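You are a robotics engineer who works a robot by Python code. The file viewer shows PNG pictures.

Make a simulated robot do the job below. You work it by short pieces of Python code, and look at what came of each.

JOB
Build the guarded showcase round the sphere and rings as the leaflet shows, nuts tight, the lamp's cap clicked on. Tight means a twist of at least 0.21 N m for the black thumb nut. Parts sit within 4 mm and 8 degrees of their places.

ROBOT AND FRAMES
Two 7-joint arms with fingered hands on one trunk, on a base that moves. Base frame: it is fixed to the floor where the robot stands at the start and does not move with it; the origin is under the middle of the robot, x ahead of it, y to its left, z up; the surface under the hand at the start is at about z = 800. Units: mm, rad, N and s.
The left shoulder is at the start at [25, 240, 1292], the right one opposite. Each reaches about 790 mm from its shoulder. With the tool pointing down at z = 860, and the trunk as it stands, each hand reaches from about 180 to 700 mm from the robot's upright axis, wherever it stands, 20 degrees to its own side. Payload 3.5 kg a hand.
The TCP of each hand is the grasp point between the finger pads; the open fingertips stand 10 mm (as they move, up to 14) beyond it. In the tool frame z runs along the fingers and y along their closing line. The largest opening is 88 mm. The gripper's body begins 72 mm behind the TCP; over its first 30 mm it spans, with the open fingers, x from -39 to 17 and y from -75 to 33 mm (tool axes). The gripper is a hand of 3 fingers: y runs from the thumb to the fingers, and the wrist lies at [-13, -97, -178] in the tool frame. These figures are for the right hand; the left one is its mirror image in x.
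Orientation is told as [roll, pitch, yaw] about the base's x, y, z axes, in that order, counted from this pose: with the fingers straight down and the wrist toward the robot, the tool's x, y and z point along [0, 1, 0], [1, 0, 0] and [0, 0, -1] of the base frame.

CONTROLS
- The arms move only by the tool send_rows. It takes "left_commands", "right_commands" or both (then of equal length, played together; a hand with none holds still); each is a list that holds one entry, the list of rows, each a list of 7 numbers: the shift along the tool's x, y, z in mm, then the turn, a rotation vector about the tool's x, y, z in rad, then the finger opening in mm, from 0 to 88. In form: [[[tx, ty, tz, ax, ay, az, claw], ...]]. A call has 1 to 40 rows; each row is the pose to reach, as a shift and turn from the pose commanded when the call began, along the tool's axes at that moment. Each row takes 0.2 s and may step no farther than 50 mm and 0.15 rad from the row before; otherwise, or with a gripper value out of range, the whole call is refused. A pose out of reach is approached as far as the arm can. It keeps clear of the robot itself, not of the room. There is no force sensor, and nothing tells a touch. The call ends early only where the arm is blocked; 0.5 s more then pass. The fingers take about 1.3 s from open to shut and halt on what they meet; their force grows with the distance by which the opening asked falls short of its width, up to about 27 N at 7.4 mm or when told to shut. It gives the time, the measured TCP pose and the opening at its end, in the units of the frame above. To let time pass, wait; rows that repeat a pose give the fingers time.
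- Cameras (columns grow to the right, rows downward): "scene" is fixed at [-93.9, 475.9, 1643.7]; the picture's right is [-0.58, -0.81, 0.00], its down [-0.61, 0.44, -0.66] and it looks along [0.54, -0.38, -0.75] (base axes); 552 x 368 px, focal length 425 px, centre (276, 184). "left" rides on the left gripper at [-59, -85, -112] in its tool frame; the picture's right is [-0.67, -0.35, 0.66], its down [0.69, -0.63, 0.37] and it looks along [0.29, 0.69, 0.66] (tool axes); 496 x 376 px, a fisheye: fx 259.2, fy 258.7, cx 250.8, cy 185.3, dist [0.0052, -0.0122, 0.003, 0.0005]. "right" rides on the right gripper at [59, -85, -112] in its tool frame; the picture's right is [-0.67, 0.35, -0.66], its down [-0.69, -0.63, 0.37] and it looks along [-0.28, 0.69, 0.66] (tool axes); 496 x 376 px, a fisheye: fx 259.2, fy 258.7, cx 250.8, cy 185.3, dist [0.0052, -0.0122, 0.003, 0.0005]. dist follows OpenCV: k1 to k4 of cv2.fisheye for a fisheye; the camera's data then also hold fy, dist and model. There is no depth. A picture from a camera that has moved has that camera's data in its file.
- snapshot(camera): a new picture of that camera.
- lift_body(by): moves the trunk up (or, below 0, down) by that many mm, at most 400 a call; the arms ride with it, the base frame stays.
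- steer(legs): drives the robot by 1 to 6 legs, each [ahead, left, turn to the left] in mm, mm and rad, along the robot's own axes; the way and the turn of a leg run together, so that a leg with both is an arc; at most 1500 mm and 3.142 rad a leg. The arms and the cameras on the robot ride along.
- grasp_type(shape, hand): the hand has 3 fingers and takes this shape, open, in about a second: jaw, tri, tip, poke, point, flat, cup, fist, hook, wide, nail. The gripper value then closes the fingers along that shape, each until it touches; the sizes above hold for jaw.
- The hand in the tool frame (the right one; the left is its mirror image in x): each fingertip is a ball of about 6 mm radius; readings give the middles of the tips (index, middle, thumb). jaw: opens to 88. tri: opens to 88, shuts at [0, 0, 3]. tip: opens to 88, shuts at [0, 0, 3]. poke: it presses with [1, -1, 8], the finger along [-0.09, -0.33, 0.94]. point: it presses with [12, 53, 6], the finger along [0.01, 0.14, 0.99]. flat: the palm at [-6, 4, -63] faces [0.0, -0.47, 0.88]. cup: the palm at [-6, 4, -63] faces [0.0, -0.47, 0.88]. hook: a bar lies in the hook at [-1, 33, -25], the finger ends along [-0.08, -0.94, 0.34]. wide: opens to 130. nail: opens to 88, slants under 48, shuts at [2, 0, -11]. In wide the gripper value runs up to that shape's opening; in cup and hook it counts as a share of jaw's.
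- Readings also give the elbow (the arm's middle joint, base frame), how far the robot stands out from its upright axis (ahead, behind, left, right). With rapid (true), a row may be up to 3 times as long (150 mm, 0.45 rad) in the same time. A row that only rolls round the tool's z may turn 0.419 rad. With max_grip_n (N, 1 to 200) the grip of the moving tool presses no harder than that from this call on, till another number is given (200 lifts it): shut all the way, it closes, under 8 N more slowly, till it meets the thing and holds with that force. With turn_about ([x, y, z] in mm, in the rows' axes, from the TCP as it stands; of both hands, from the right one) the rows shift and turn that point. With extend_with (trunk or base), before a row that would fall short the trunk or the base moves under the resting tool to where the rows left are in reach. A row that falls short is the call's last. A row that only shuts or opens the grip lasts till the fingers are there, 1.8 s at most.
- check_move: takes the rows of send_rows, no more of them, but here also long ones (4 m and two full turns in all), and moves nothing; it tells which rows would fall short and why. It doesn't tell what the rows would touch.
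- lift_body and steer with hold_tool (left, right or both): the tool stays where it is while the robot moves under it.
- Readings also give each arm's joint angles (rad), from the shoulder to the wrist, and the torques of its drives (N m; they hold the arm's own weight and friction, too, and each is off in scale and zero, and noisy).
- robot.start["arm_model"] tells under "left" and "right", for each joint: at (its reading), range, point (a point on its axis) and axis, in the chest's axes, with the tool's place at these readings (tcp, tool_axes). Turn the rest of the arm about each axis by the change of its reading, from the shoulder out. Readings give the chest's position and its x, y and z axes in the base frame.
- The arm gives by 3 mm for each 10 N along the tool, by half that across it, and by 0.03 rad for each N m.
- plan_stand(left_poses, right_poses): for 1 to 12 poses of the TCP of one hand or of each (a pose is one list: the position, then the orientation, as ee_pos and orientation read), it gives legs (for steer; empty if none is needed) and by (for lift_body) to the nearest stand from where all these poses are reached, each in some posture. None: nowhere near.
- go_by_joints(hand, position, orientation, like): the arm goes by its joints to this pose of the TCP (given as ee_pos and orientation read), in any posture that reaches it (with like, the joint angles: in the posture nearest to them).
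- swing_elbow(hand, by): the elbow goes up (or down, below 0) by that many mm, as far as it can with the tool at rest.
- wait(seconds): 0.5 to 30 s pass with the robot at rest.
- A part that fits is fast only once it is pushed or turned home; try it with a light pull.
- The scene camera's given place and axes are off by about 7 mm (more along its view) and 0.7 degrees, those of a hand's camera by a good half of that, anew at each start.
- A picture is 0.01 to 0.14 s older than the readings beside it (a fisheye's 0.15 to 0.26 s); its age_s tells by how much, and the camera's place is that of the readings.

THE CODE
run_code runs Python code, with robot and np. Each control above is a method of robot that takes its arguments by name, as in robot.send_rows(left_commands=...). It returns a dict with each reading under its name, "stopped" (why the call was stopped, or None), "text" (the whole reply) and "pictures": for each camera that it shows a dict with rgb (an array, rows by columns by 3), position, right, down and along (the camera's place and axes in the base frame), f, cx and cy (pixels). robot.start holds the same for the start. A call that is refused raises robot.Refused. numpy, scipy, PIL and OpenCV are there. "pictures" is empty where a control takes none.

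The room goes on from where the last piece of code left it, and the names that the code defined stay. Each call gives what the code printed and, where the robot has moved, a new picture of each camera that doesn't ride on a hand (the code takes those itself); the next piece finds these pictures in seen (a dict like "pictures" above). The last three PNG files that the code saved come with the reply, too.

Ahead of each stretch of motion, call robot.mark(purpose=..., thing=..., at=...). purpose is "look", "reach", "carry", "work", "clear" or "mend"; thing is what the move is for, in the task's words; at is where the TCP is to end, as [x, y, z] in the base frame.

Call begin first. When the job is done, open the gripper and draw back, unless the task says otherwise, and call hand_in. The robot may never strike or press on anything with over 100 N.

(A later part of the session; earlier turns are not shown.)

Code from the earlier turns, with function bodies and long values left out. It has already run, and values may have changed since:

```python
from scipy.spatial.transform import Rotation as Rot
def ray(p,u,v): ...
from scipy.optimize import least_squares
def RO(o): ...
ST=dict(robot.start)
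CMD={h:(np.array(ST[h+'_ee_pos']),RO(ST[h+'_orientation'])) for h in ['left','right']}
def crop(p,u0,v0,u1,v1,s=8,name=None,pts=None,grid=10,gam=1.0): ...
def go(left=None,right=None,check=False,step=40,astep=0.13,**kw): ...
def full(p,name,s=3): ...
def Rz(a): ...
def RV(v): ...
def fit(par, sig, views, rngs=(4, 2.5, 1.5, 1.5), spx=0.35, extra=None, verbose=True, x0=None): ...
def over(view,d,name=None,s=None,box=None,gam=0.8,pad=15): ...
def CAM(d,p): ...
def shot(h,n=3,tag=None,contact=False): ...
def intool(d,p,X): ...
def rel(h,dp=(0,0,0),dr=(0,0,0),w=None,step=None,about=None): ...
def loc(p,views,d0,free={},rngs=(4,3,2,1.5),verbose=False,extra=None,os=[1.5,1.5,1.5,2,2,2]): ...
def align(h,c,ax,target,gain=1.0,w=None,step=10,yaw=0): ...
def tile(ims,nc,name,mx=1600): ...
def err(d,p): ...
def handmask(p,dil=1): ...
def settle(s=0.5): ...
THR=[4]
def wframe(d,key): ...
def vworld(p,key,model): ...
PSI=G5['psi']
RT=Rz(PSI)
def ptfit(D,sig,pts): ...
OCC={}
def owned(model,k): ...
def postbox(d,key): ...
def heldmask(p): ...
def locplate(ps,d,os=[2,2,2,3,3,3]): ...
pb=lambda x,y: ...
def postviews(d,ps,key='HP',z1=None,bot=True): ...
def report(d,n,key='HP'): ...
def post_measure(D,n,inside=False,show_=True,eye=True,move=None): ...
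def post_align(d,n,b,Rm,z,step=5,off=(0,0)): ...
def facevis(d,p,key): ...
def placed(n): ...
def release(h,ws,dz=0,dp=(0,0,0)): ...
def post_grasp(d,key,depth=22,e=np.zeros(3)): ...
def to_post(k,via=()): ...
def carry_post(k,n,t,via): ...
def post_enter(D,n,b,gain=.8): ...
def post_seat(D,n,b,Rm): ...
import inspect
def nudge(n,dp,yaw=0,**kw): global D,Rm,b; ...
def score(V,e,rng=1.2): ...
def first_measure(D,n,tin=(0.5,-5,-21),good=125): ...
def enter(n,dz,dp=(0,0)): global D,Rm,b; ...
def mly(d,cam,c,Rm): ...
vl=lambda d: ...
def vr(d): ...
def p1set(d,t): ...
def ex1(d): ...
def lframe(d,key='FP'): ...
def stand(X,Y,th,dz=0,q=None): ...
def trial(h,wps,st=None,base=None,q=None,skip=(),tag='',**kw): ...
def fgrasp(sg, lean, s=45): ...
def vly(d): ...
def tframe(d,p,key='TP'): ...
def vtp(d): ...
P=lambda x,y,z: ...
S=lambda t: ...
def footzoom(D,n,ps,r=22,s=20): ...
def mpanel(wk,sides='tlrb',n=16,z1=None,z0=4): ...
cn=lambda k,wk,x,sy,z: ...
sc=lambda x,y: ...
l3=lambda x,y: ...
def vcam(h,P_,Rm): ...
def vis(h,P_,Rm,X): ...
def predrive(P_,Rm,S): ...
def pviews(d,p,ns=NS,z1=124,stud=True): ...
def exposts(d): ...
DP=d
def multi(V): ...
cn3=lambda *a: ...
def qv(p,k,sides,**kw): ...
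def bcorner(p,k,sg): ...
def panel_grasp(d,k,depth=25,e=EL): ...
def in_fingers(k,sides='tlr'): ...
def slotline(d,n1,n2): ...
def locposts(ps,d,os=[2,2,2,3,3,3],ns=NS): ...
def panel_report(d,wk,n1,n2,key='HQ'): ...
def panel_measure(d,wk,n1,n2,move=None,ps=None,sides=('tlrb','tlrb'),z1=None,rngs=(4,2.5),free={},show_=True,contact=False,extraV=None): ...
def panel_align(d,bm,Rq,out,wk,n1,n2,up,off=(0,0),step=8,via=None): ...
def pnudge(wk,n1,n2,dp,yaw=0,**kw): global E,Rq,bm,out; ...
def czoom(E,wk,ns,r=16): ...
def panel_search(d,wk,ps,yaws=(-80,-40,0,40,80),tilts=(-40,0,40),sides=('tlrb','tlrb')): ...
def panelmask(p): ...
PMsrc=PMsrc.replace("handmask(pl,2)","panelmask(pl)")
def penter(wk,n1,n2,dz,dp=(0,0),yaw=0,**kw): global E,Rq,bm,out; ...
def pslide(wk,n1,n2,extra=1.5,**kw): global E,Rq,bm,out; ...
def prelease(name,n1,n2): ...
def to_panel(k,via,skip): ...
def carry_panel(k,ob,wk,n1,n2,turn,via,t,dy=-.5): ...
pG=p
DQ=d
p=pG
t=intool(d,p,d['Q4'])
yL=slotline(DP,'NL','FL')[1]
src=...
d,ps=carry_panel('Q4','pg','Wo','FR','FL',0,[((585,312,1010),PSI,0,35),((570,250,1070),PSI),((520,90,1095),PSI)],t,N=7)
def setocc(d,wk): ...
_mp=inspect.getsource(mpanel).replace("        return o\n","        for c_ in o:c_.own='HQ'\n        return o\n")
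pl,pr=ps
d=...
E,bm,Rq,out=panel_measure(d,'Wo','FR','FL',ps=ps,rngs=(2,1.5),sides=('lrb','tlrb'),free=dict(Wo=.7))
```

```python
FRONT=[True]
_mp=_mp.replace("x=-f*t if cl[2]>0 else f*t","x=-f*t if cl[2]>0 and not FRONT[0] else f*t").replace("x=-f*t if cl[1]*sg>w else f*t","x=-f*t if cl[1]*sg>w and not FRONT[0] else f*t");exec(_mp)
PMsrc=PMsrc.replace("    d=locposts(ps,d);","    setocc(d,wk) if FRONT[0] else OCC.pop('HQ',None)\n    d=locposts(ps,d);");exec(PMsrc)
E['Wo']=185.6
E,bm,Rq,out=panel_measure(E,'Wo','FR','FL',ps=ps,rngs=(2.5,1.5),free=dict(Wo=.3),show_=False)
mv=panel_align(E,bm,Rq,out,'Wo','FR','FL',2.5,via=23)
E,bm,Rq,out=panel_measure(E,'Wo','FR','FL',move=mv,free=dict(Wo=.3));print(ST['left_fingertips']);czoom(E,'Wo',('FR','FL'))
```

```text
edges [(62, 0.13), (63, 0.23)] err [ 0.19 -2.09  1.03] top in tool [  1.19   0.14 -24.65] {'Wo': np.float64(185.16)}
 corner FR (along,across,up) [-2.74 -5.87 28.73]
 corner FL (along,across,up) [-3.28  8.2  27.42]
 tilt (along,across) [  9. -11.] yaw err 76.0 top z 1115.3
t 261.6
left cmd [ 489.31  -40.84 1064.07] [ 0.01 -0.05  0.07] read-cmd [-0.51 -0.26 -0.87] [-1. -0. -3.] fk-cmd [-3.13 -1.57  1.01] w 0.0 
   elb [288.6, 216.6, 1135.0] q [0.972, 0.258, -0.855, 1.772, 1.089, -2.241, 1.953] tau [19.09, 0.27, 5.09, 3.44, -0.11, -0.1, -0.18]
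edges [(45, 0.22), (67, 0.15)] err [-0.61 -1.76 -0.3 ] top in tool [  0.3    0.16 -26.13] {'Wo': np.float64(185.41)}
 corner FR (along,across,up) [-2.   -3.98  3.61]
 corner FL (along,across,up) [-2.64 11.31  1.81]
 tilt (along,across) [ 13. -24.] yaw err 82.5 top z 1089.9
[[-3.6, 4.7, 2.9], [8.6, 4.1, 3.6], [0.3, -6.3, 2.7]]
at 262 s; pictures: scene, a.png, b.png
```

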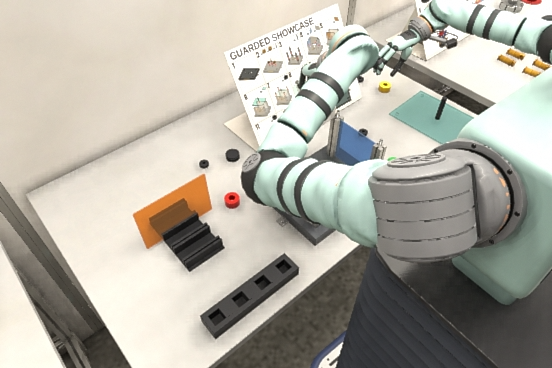

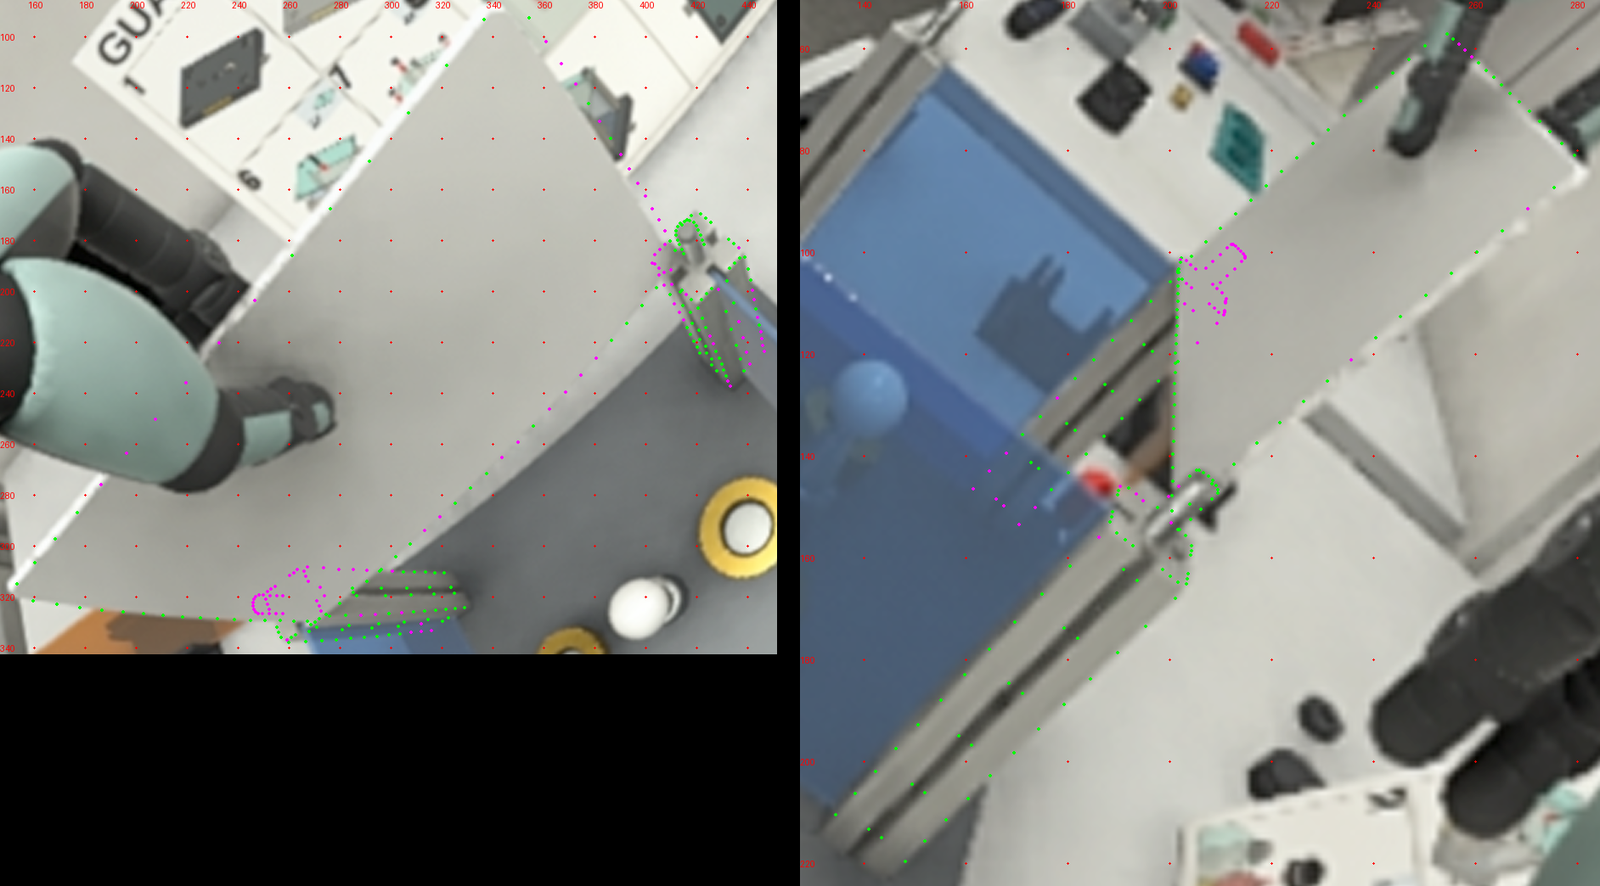

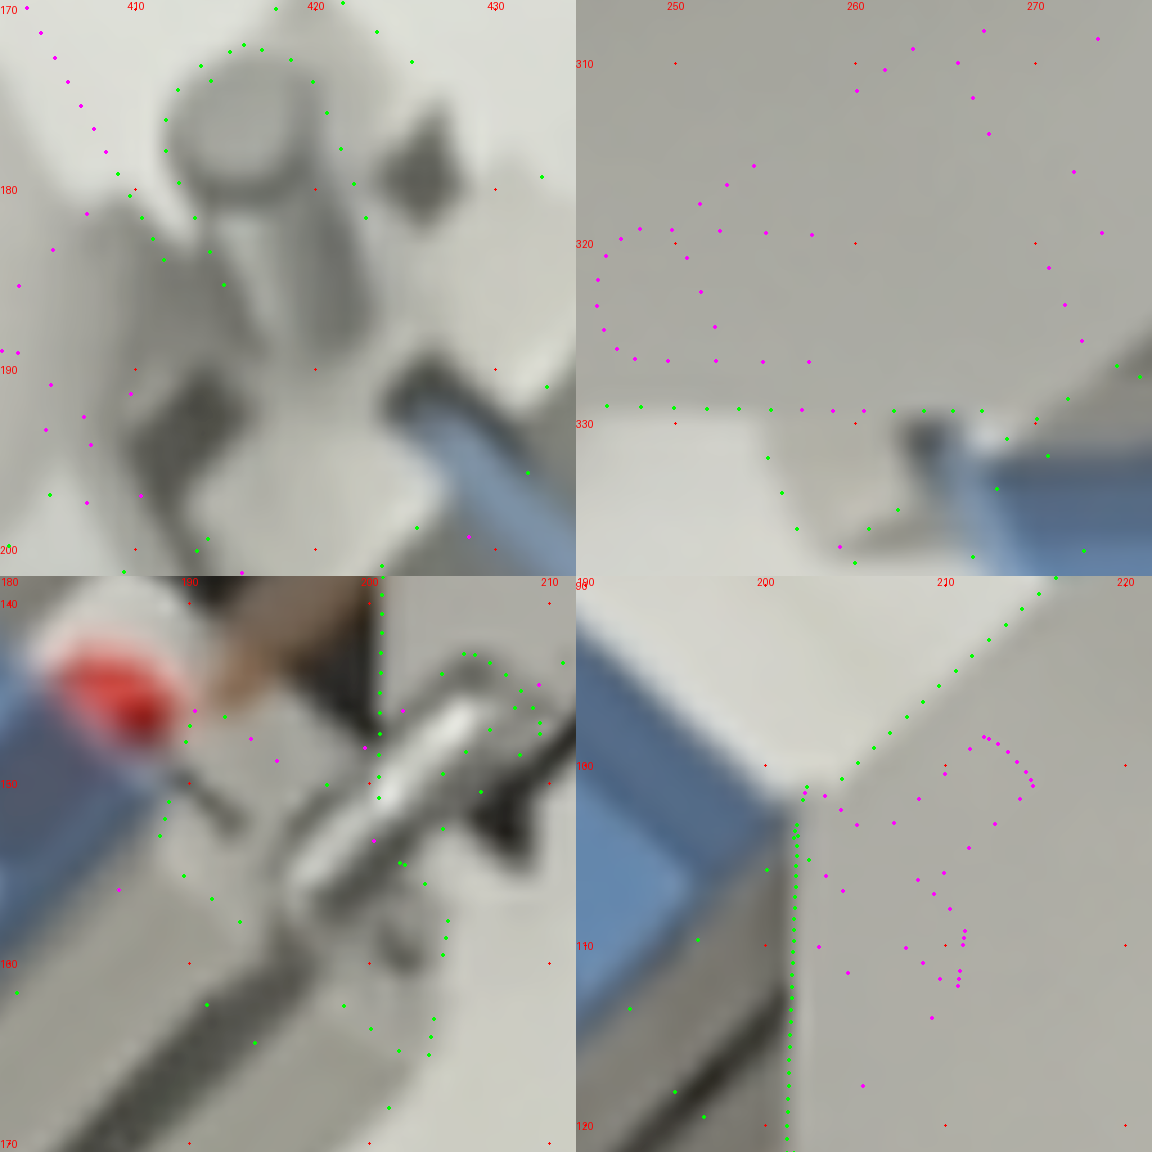

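```python
ps=E['_ps'];pl,pr=ps;THR[0]
print(THR)
d=dict(E);d=panel_search(d,'Wo',ps,yaws=(-20,0,20,40),tilts=(-20,0,20));setocc(d,'Wo')
E,bm,Rq,out=panel_measure(d,'Wo','FR','FL',ps=ps,rngs=(1.5,));enh_=None
crop(pl,320,70,450,230,7,'b.png',gam=2.0)
```

```text
[4]
score 80
edges [(45, 0.22), (67, 0.15)] err [-0.63 -1.74 -0.32] top in tool [  0.3    0.16 -26.13] {}
 corner FR (along,across,up) [-1.99 -3.99  3.61]
 corner FL (along,across,up) [-2.63 11.32  1.78]
 tilt (along,across) [ 13. -24.] yaw err 82.6 top z 1089.9
at 262 s; pictures: a.png, b.png
```

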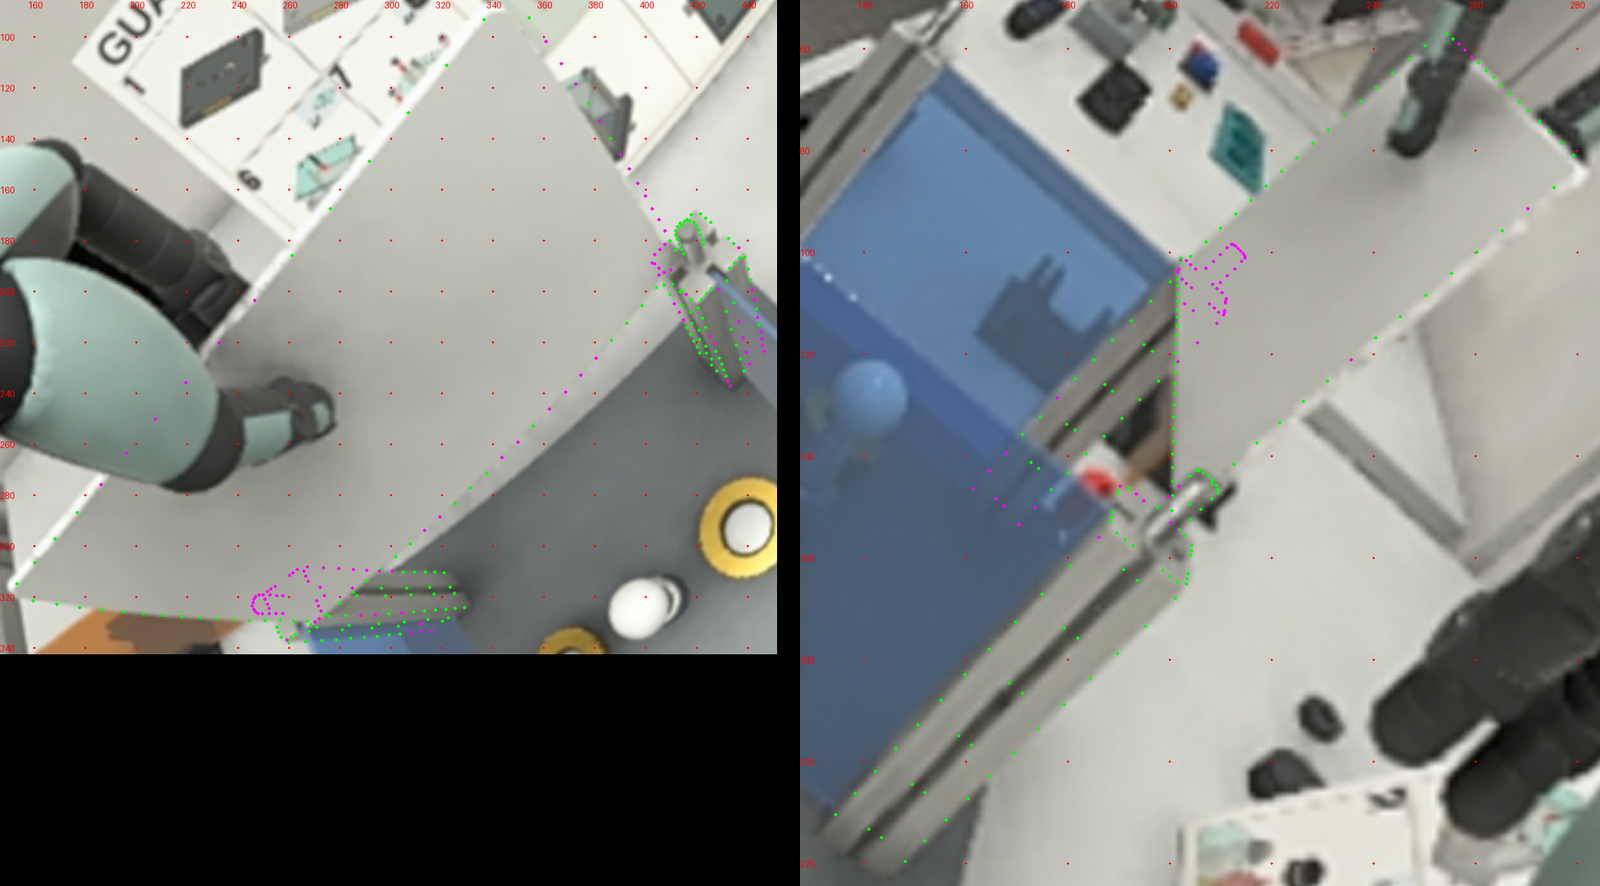

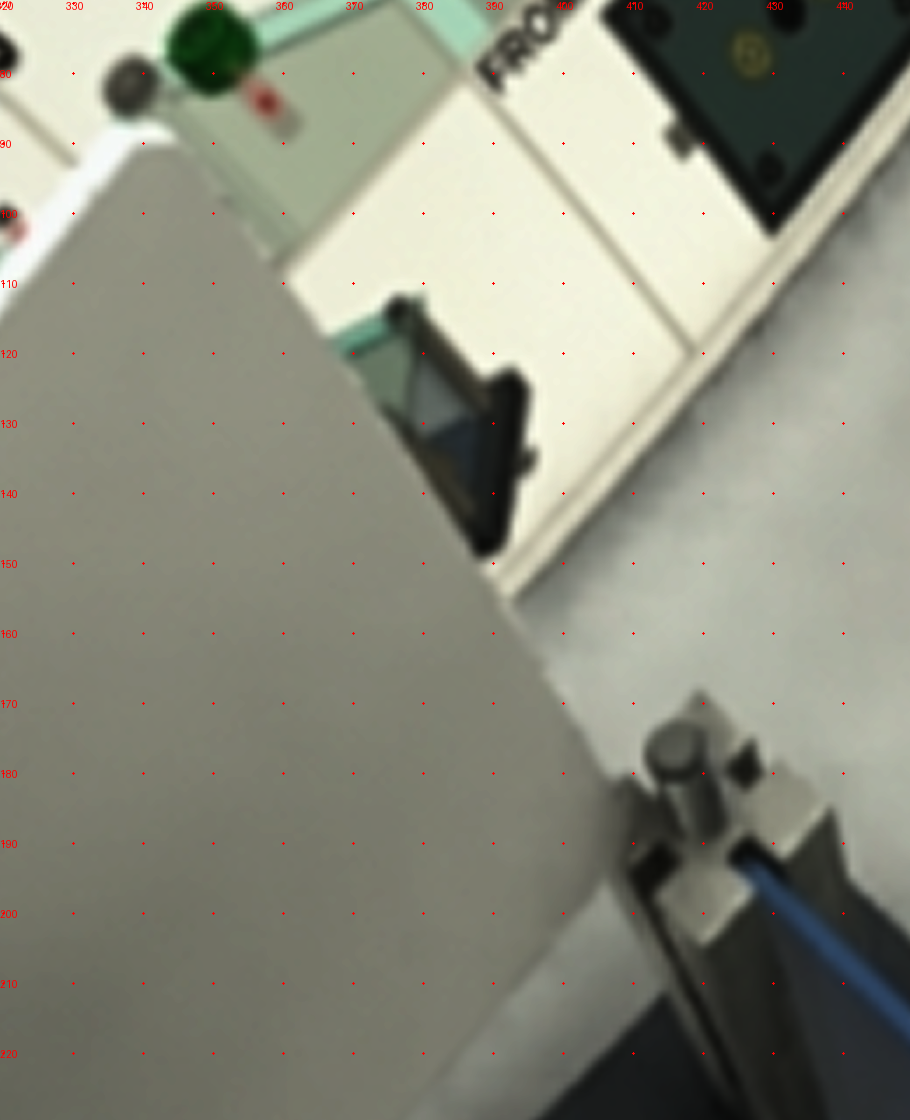

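```python
def edgefit(d,sig,obs,wk):
    # obs: (picture,(u,v),side) on the front face's edges
    keys=list(sig);pri=np.concatenate([d[k] for k in keys]);sg=np.concatenate([np.broadcast_to(sig[k],(3,)) for k in keys])
    def un(x):
        e=dict(d)
        for i,k in enumerate(keys):e[k]=x[3*i:3*i+3]
        return e
    def f(x):
        e=un(x);c,Rq=wframe(e,'HQ');w,h=e[wk]/2,e['Hh'];o=[]
        for p,uv,s_ in obs:
            cam=CAM(e,p);fx=np.sign((cam['position']-c)@Rq[:,0])*1.5
            A,B_={'t':((w,0),(-w,0)),'b':((w,-h),(-w,-h)),'l':((w,0),(w,-h)),'r':((-w,0),(-w,-h))}[s_]
            A=c+Rq@[fx,*A]-cam['position'];B_=c+Rq@[fx,*B_]-cam['position'];n=np.cross(A,B_);o.append(ray(cam,*uv)@n/np.linalg.norm(n)*259/.5)
        return np.r_[o,(x-pri)/sg]
    s=least_squares(f,pri);print('resid',np.round(s.fun[:len(obs)]*.5,1));return un(s.x)
obs=[(pl,(347,92.5),'r'),(pl,(360.5,109),'r'),(pl,(391,154),'r'),(pl,(406,180),'r'),(pl,(322,111),'t'),(pl,(405,195.5),'b'),(pl,(380,228),'b'),(pl,(272,328),'b'),(pl,(250,329),'l'),(pl,(165,321.3),'l'),(pl,(165,300),'t'),(pr,(200.6,142),'b'),(pr,(201.7,110),'b'),(pr,(212,93.5),'l')]
d=edgefit(E,dict(HQ=4,HQ_a=60),obs,'Wo');setocc(d,'Wo');panel_report(d,'Wo','FR','FL')
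THR[0]=2.5
E,bm,Rq,out=panel_measure(d,'Wo','FR','FL',ps=ps,rngs=(1.5,))
```

```text
resid [ 0.5 -0.4 -0.3  0.2  0.1 -0.9  1.1 -0.2 -0.1 -0.1 -0.  -0.1 -0.2  0.5]
 corner FR (along,across,up) [ 0.17 -4.66  2.05]
 corner FL (along,across,up) [-0.45 10.37  0.32]
 tilt (along,across) [ 13. -32.] yaw err 81.1 top z 1088.3
edges [(57, 0.16), (66, 0.18)] err [-0.93 -1.64  0.12] top in tool [  2.43   1.26 -24.88] {}
 corner FR (along,across,up) [ 0.26 -4.37  2.88]
 corner FL (along,across,up) [-0.38 10.91  1.09]
 tilt (along,across) [ 13. -28.] yaw err 82.4 top z 1089.1
at 262 s; pictures: a.png
```

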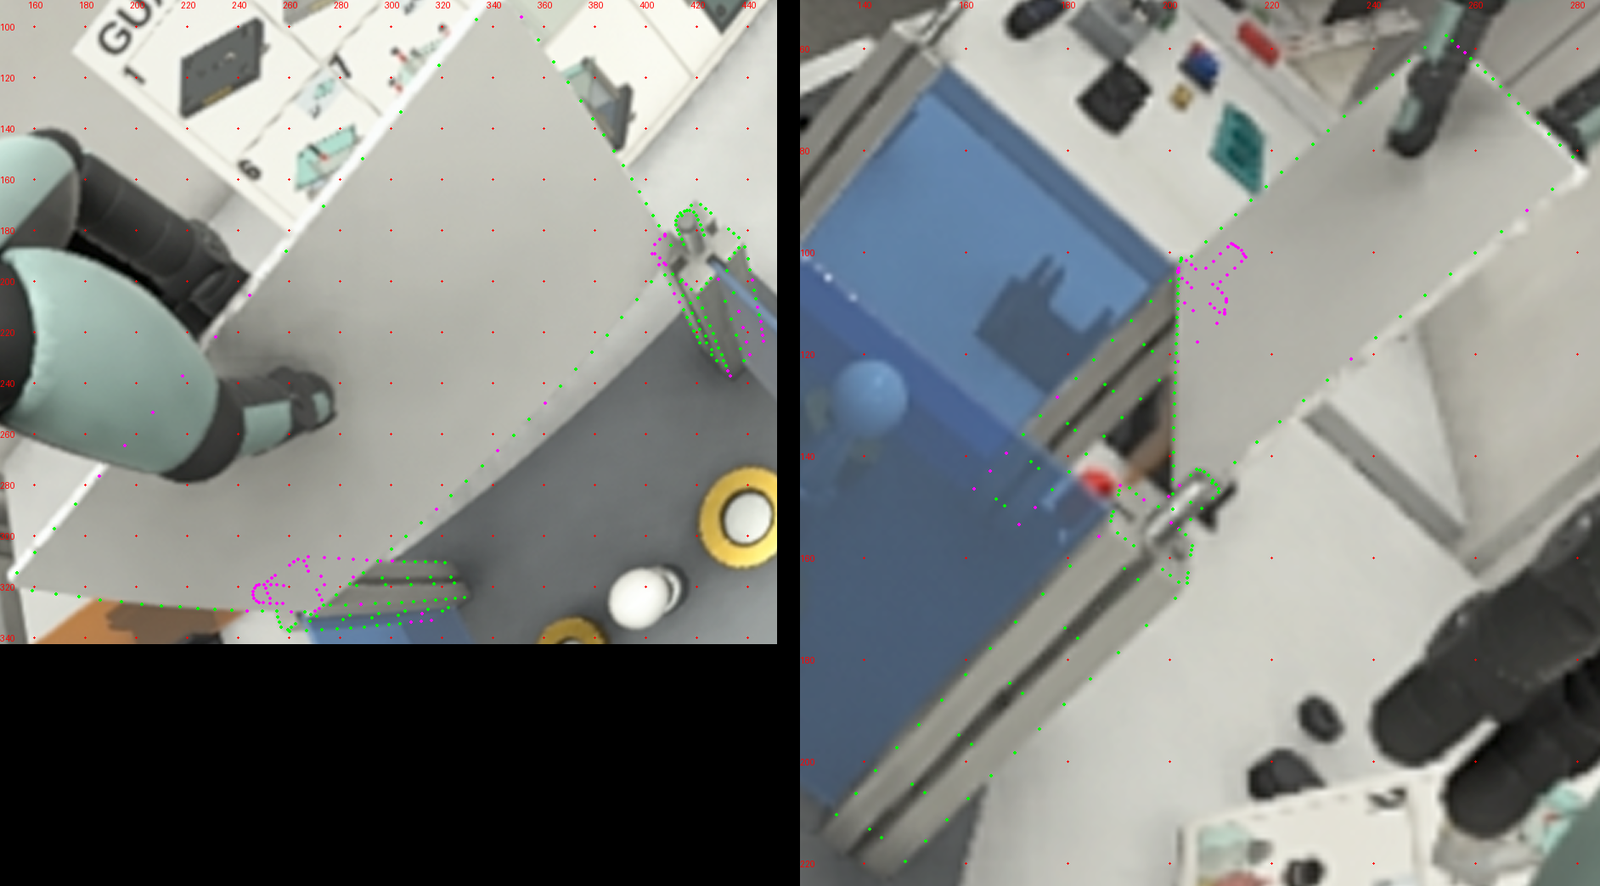

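```python
cS,yS=slotline(E,'FR','FL');old=CMD['left']
a=align('left',bm,Rq[:,2],cS+[0,0,3.5],yaw=-(out[1][1]-out[0][1])/185.6,step=3)
go(left=[rel('left',[0,0,2.5],step=3),a],astep=.03,max_grip_n=5);settle(0.8);print(ST['left_fingertips'])
def moved(d,move):
    d=dict(d);(pa,Ra),(pb_,Rb)=move;c,Rq=wframe(d,'HQ');Q=Rb@Ra.T;d['HQ']=pb_+Q@(c-pa);Rn=Q@Rq
    rv=np.cross([0,0,1.],Rn[:,2]);d['HQ_a']=np.r_[rv[:2],Rot.from_matrix(RV(rv).T@Rn@RT.T).as_rotvec()[2]]*1000;return d
def remeasure(wk,n1,n2,move,yaws=(-60,-30,0,30,60),tilts=(-20,0,20),**kw):
    global E,bm,Rq,out
    pl=shot('left',5);panelmask(pl);pr=shot('right',5);handmask(pr);d=moved(E,move) if move else dict(E)
    if FRONT[0]:setocc(d,wk)
    d=panel_search(d,wk,[pl,pr],yaws,tilts);E,bm,Rq,out=panel_measure(d,wk,n1,n2,ps=[pl,pr],rngs=(1.5,),**kw)
remeasure('Wo','FR','FL',(old,CMD['left']))
```

```text
t 263.5
left cmd [ 489.92  -42.33 1065.68] [ 0.03 -0.08 -0.01] read-cmd [-0.32 -0.67 -0.68] [ 3.  1. -0.] fk-cmd [-2.78 -0.45  0.81] w 0.0 
   elb [292.3, 224.2, 1137.1] q [0.979, 0.29, -0.876, 1.796, 1.059, -2.161, 1.854] tau [18.32, 1.18, 5.21, 2.99, -0.14, -0.03, -0.27]
[[-3.8, 6.1, 3.1], [9.8, 4.5, 3.6], [0.0, -5.5, 2.2]]
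score 92
edges [(54, 0.11), (66, 0.14)] err [-0.82 -0.75  0.26] top in tool [  0.17   0.71 -25.3 ] {}
 corner FR (along,across,up) [-0.77  1.77  3.29]
 corner FL (along,across,up) [-0.78 -0.61  4.71]
 tilt (along,across) [-7. -2.] yaw err -12.9 top z 1091.2
at 264 s; pictures: scene, a.png
```

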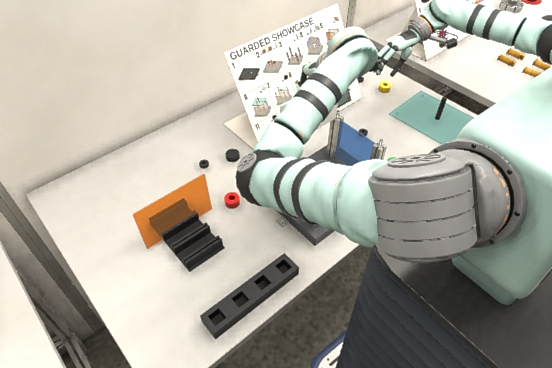

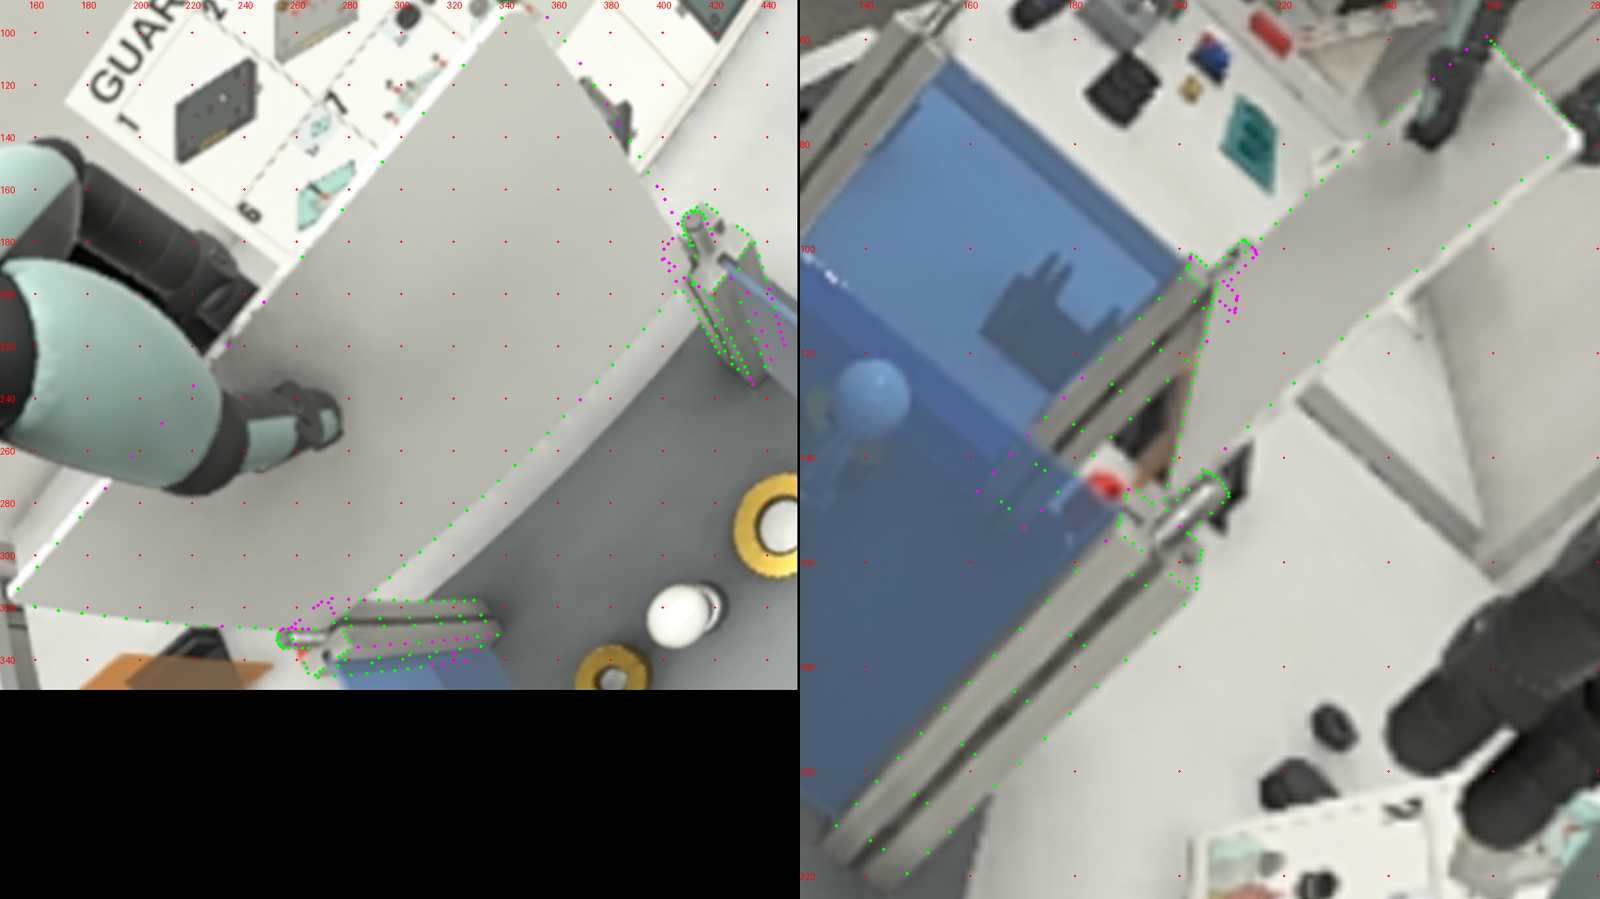

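```python
def panel_search(d,wk,ps,yaws=(-80,-40,0,40,80),tilts=(-40,0,40),sides=('tlrb','tlrb'),shifts=(-2.5,0,2.5)):
    d=locposts(ps,dict(d));d['_c']=np.array(d['HQ']);V=[vworld(p,'HQ',mpanel(wk,s_,z0=6)) for p,s_ in zip(ps,sides)];c,Rq=wframe(d,'HQ');g=c-Rq[:,2]*28;best=None
    for yw in yaws:
        for t in tilts:
          for sh in shifts:
            e=dict(d);e['HQ_a']=d['HQ_a']+np.r_[Rq[:2,1]*t,yw];e['HQ']=g+wframe(e,'HQ')[1][:,2]*28+Rq[:,1]*sh
            e=fit(e,dict(HQ=3,HQ_a=[40,40,60]),V,rngs=(4,2.5,1.5) if len(yaws)>1 else (2.5,1.5),verbose=False);sc=score(V,e)
            if best is None or sc>best[0]:best=(sc,e)
    print('score',round(best[0]));return best[1]
ps=E['_ps'];d=panel_search(E,'Wo',ps,(0,),(0,),shifts=(0,1,2,3,4));E,bm,Rq,out=panel_measure(d,'Wo','FR','FL',ps=ps,rngs=(1.5,));czoom(E,'Wo',('FR','FL'))
```

```text
score 93
edges [(54, 0.11), (66, 0.14)] err [-0.82 -0.75  0.25] top in tool [  0.17   0.71 -25.3 ] {}
 corner FR (along,across,up) [-0.77  1.77  3.29]
 corner FL (along,across,up) [-0.79 -0.61  4.71]
 tilt (along,across) [-7. -2.] yaw err -12.9 top z 1091.2
at 264 s; pictures: a.png, b.png
```

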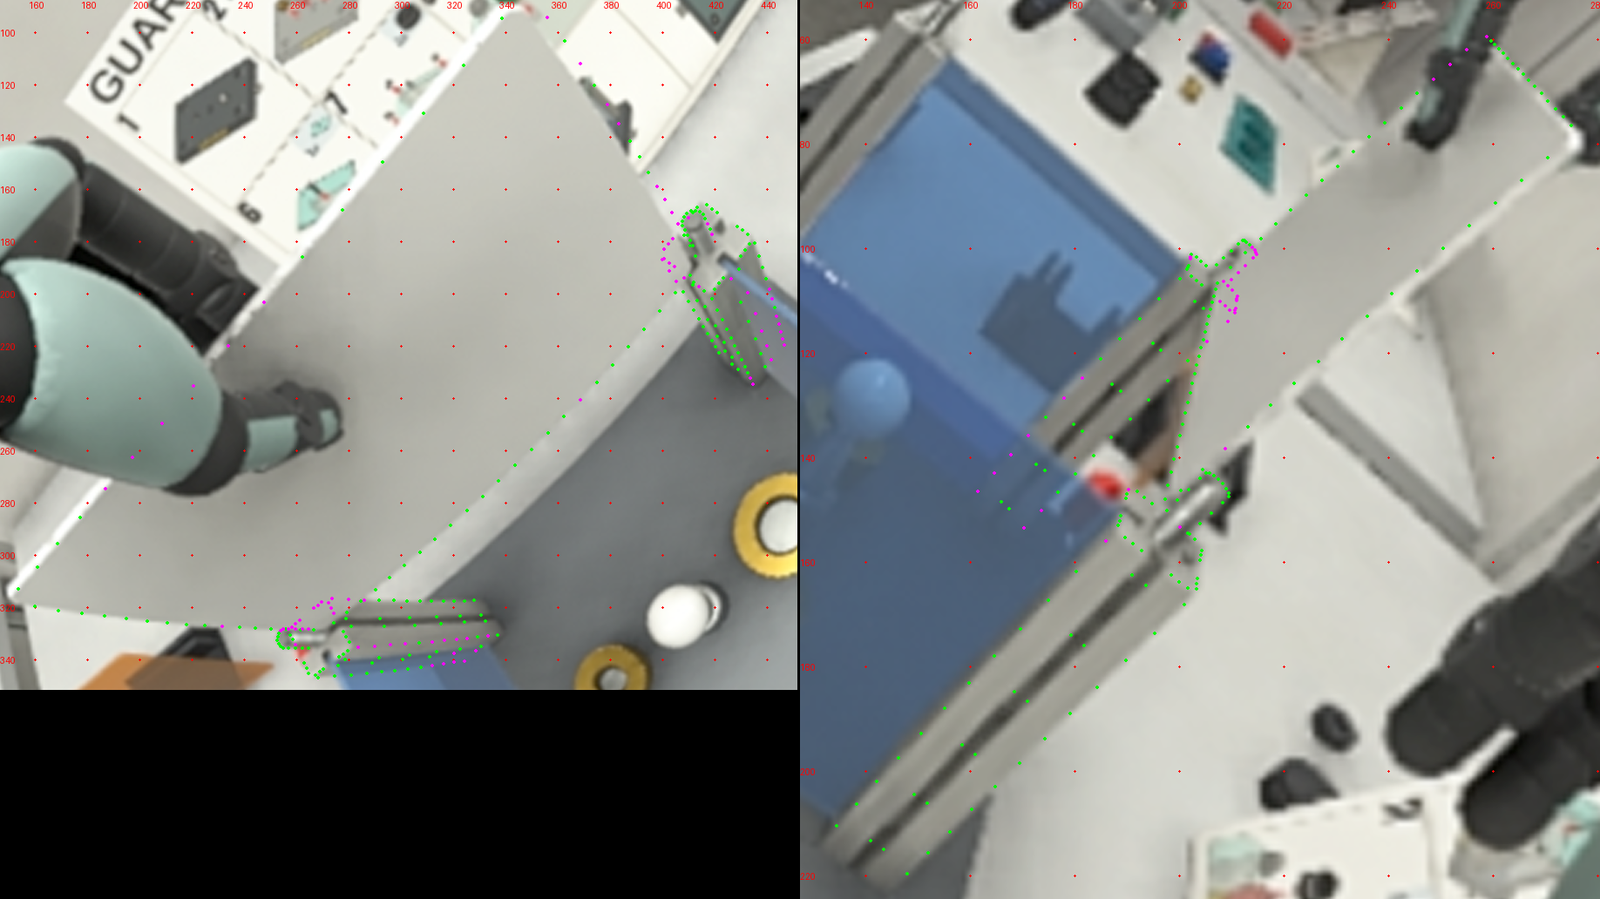

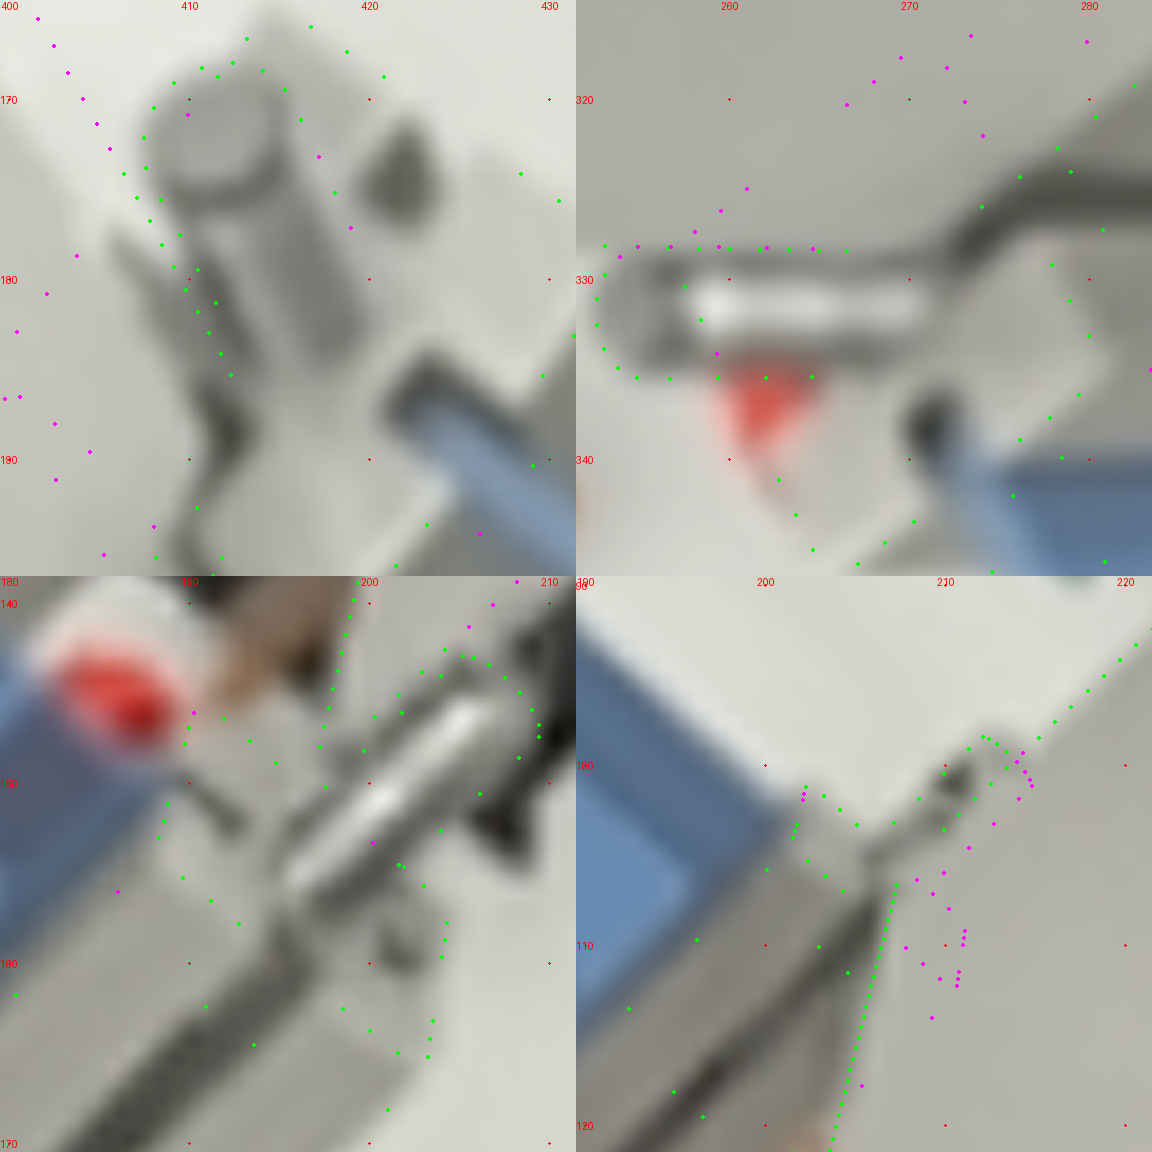

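```python
pl,pr=ps;d=dict(E);c,Rq=wframe(d,'HQ');d['HQ']=c+Rq[:,1]*2.3-Rq[:,2]*1.0+Rq[:,0]*.5;d['_c']=d['HQ']
V=[vworld(pl,'HQ',mpanel('Wo','tlrb',n=24,z0=6)),vworld(pr,'HQ',mpanel('Wo','lb',z0=6))]
e=fit(d,dict(HQ=3,HQ_a=[30,30,30],Wo=2,Hh=1),V,rngs=(2,1.5,1.2));panel_report(e,'Wo','FR','FL');print(intool(e,pl,e['HQ']))
tile([over(v,e) for v in V],2,'a.png')
```

```text
n/med px [(90, 0.13), (37, 0.16)]
  HQ [ 488.84  -41.93 1090.34] ± [0.33 0.26 0.3 ]
  HQ_a [  7.21   5.89 -11.3 ] ± [1.54 2.11 1.47]
  Wo 184.29 ± 0.56
  Hh 128.01 ± 0.46
 corner FR (along,across,up) [1.09 1.09 2.13]
 corner FL (along,across,up) [ 1.07 -1.09  3.74]
 tilt (along,across) [-8. -5.] yaw err -11.8 top z 1090.3
[  1.96   1.46 -24.31]
at 264 s; pictures: a.png
```

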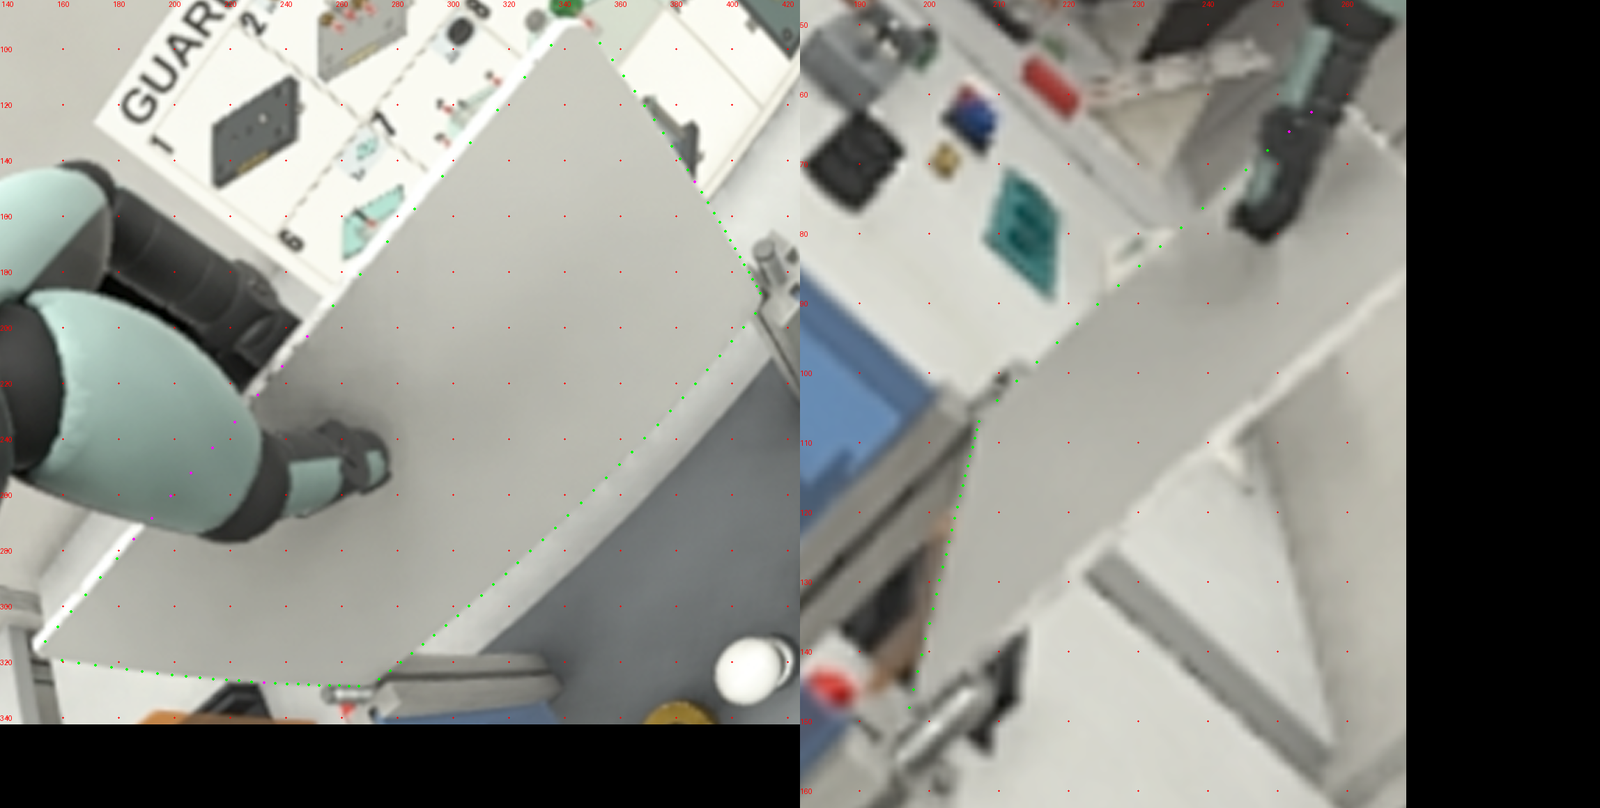

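```python
E=e;E['Wo']=184.4;bm,Rq,out=panel_report(E,'Wo','FR','FL');GS=dict(sides=('tlrb','lb'),rngs=(2.5,1.5))
PMsrc=PMsrc.replace("z1=z1,z0=6","z1=z1,z0=6,n=24");exec(PMsrc)
pnudge('Wo','FR','FL',[-0.8,0,-.5],0.011,**GS);print(ST['left_fingertips'])
```

```text
corner FR (along,across,up) [1.09 1.09 2.13]
 corner FL (along,across,up) [ 1.07 -1.09  3.74]
 tilt (along,across) [-8. -5.] yaw err -11.8 top z 1090.3
t 264.7
left cmd [ 490.01  -43.11 1065.18] [ 0.03 -0.08 -0.  ] read-cmd [ 0.09  0.81 -1.18] [ 2.  3. -4.] fk-cmd [-2.55 -0.09  0.34] w 0.0 
   elb [289.5, 222.4, 1135.6] q [0.979, 0.284, -0.876, 1.789, 1.058, -2.168, 1.864] tau [19.81, 0.32, 4.98, 2.93, -0.18, -0.15, -0.19]
edges [(93, 0.13), (53, 0.14)] err [-0.36 -0.61 -0.12] top in tool [  2.46   1.42 -24.27] {}
 corner FR (along,across,up) [0.85 0.4  1.24]
 corner FL (along,across,up) [ 0.84 -0.67  2.82]
 tilt (along,across) [-8. -8.] yaw err -5.8 top z 1089.4
[[-3.8, 6.1, 3.1], [9.8, 4.5, 3.6], [0.0, -5.5, 2.2]]
at 265 s; pictures: scene, a.png
```

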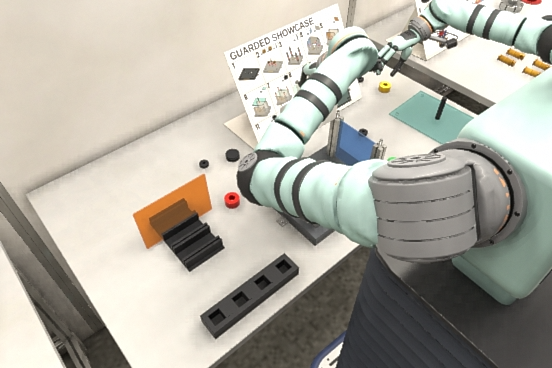

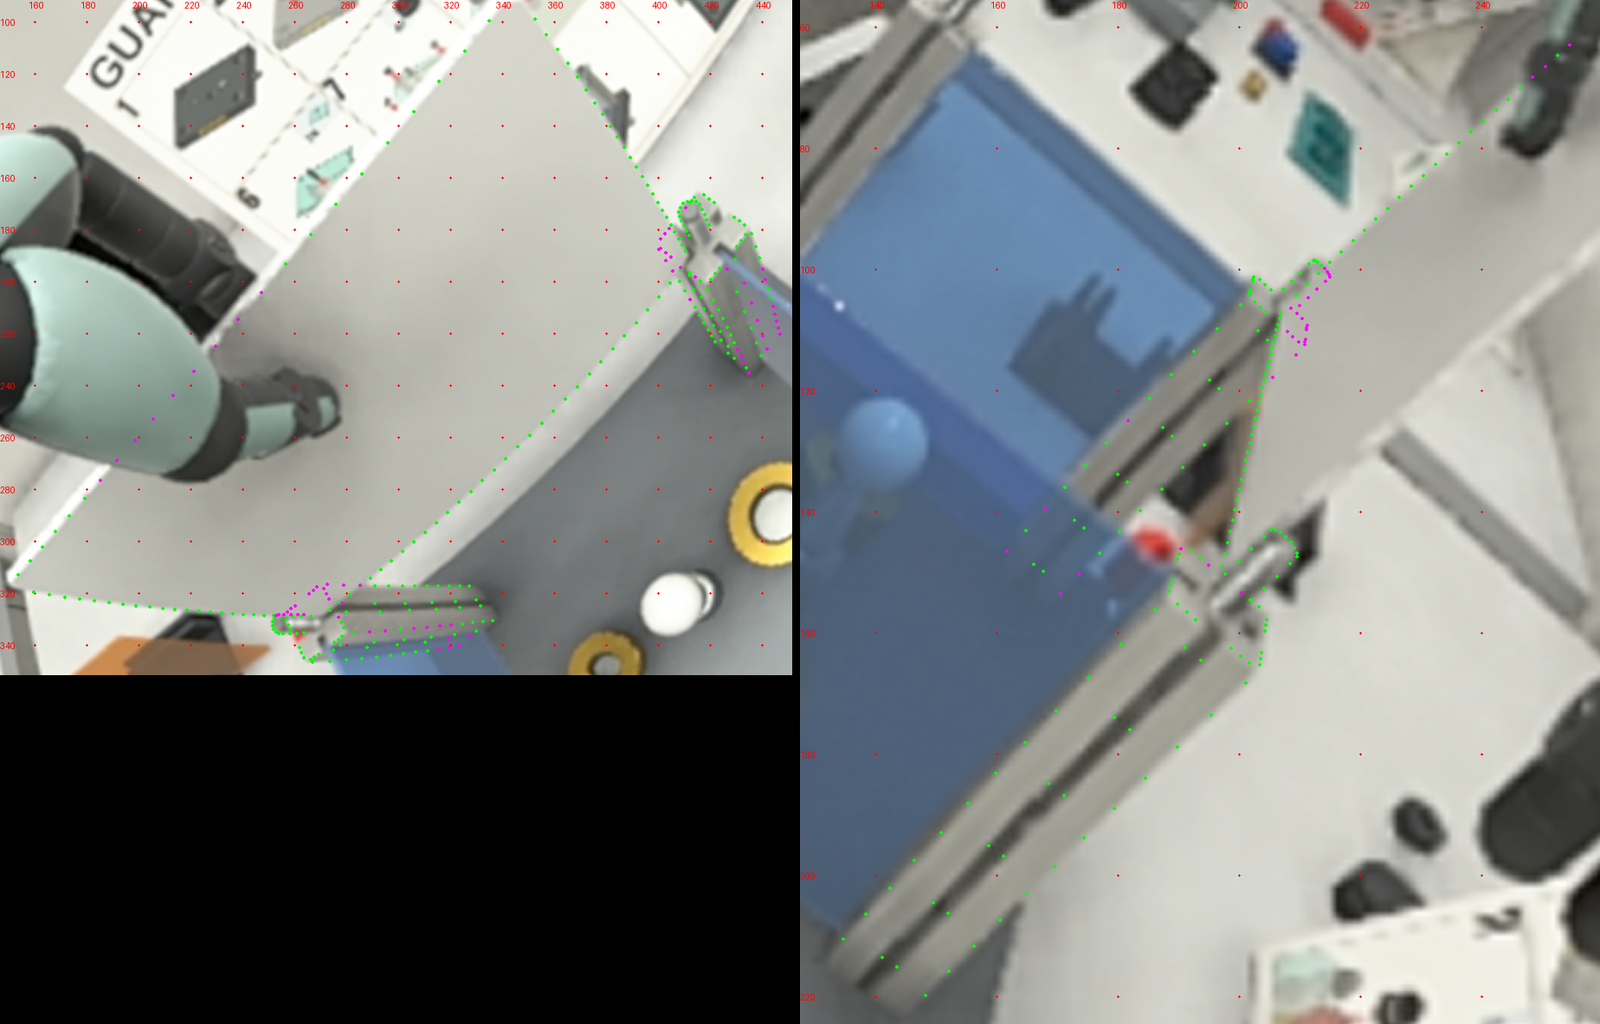

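```python
penter('Wo','FR','FL',7,(-0.6,0.1),0.005,**GS);print(ST['left_fingertips'])
```

```text
t 266.6
left cmd [ 489.97  -43.7  1058.18] [ 0.03 -0.08  0.  ] read-cmd [-0.67 -0.9  -0.68] [-1. -4. -1.] fk-cmd [-2.72 -0.45  1.62] w 0.0 
   elb [287.7, 223.9, 1136.6] q [0.969, 0.283, -0.888, 1.787, 1.031, -2.15, 1.869] tau [19.1, 0.45, 4.8, 3.22, -0.16, -0.08, -0.22]
edges [(89, 0.17), (45, 0.12)] err [-0.8  -1.02  0.69] top in tool [  1.92   1.62 -24.36] {}
 corner FR (along,across,up) [-0.71 -0.39 -4.76]
 corner FL (along,across,up) [-0.72  0.52 -3.4 ]
 tilt (along,across) [-6. -5.] yaw err 4.9 top z 1083.3
[[-3.8, 6.1, 3.1], [9.8, 4.5, 3.6], [0.0, -5.5, 2.2]]
at 267 s; pictures: scene, a.png
```

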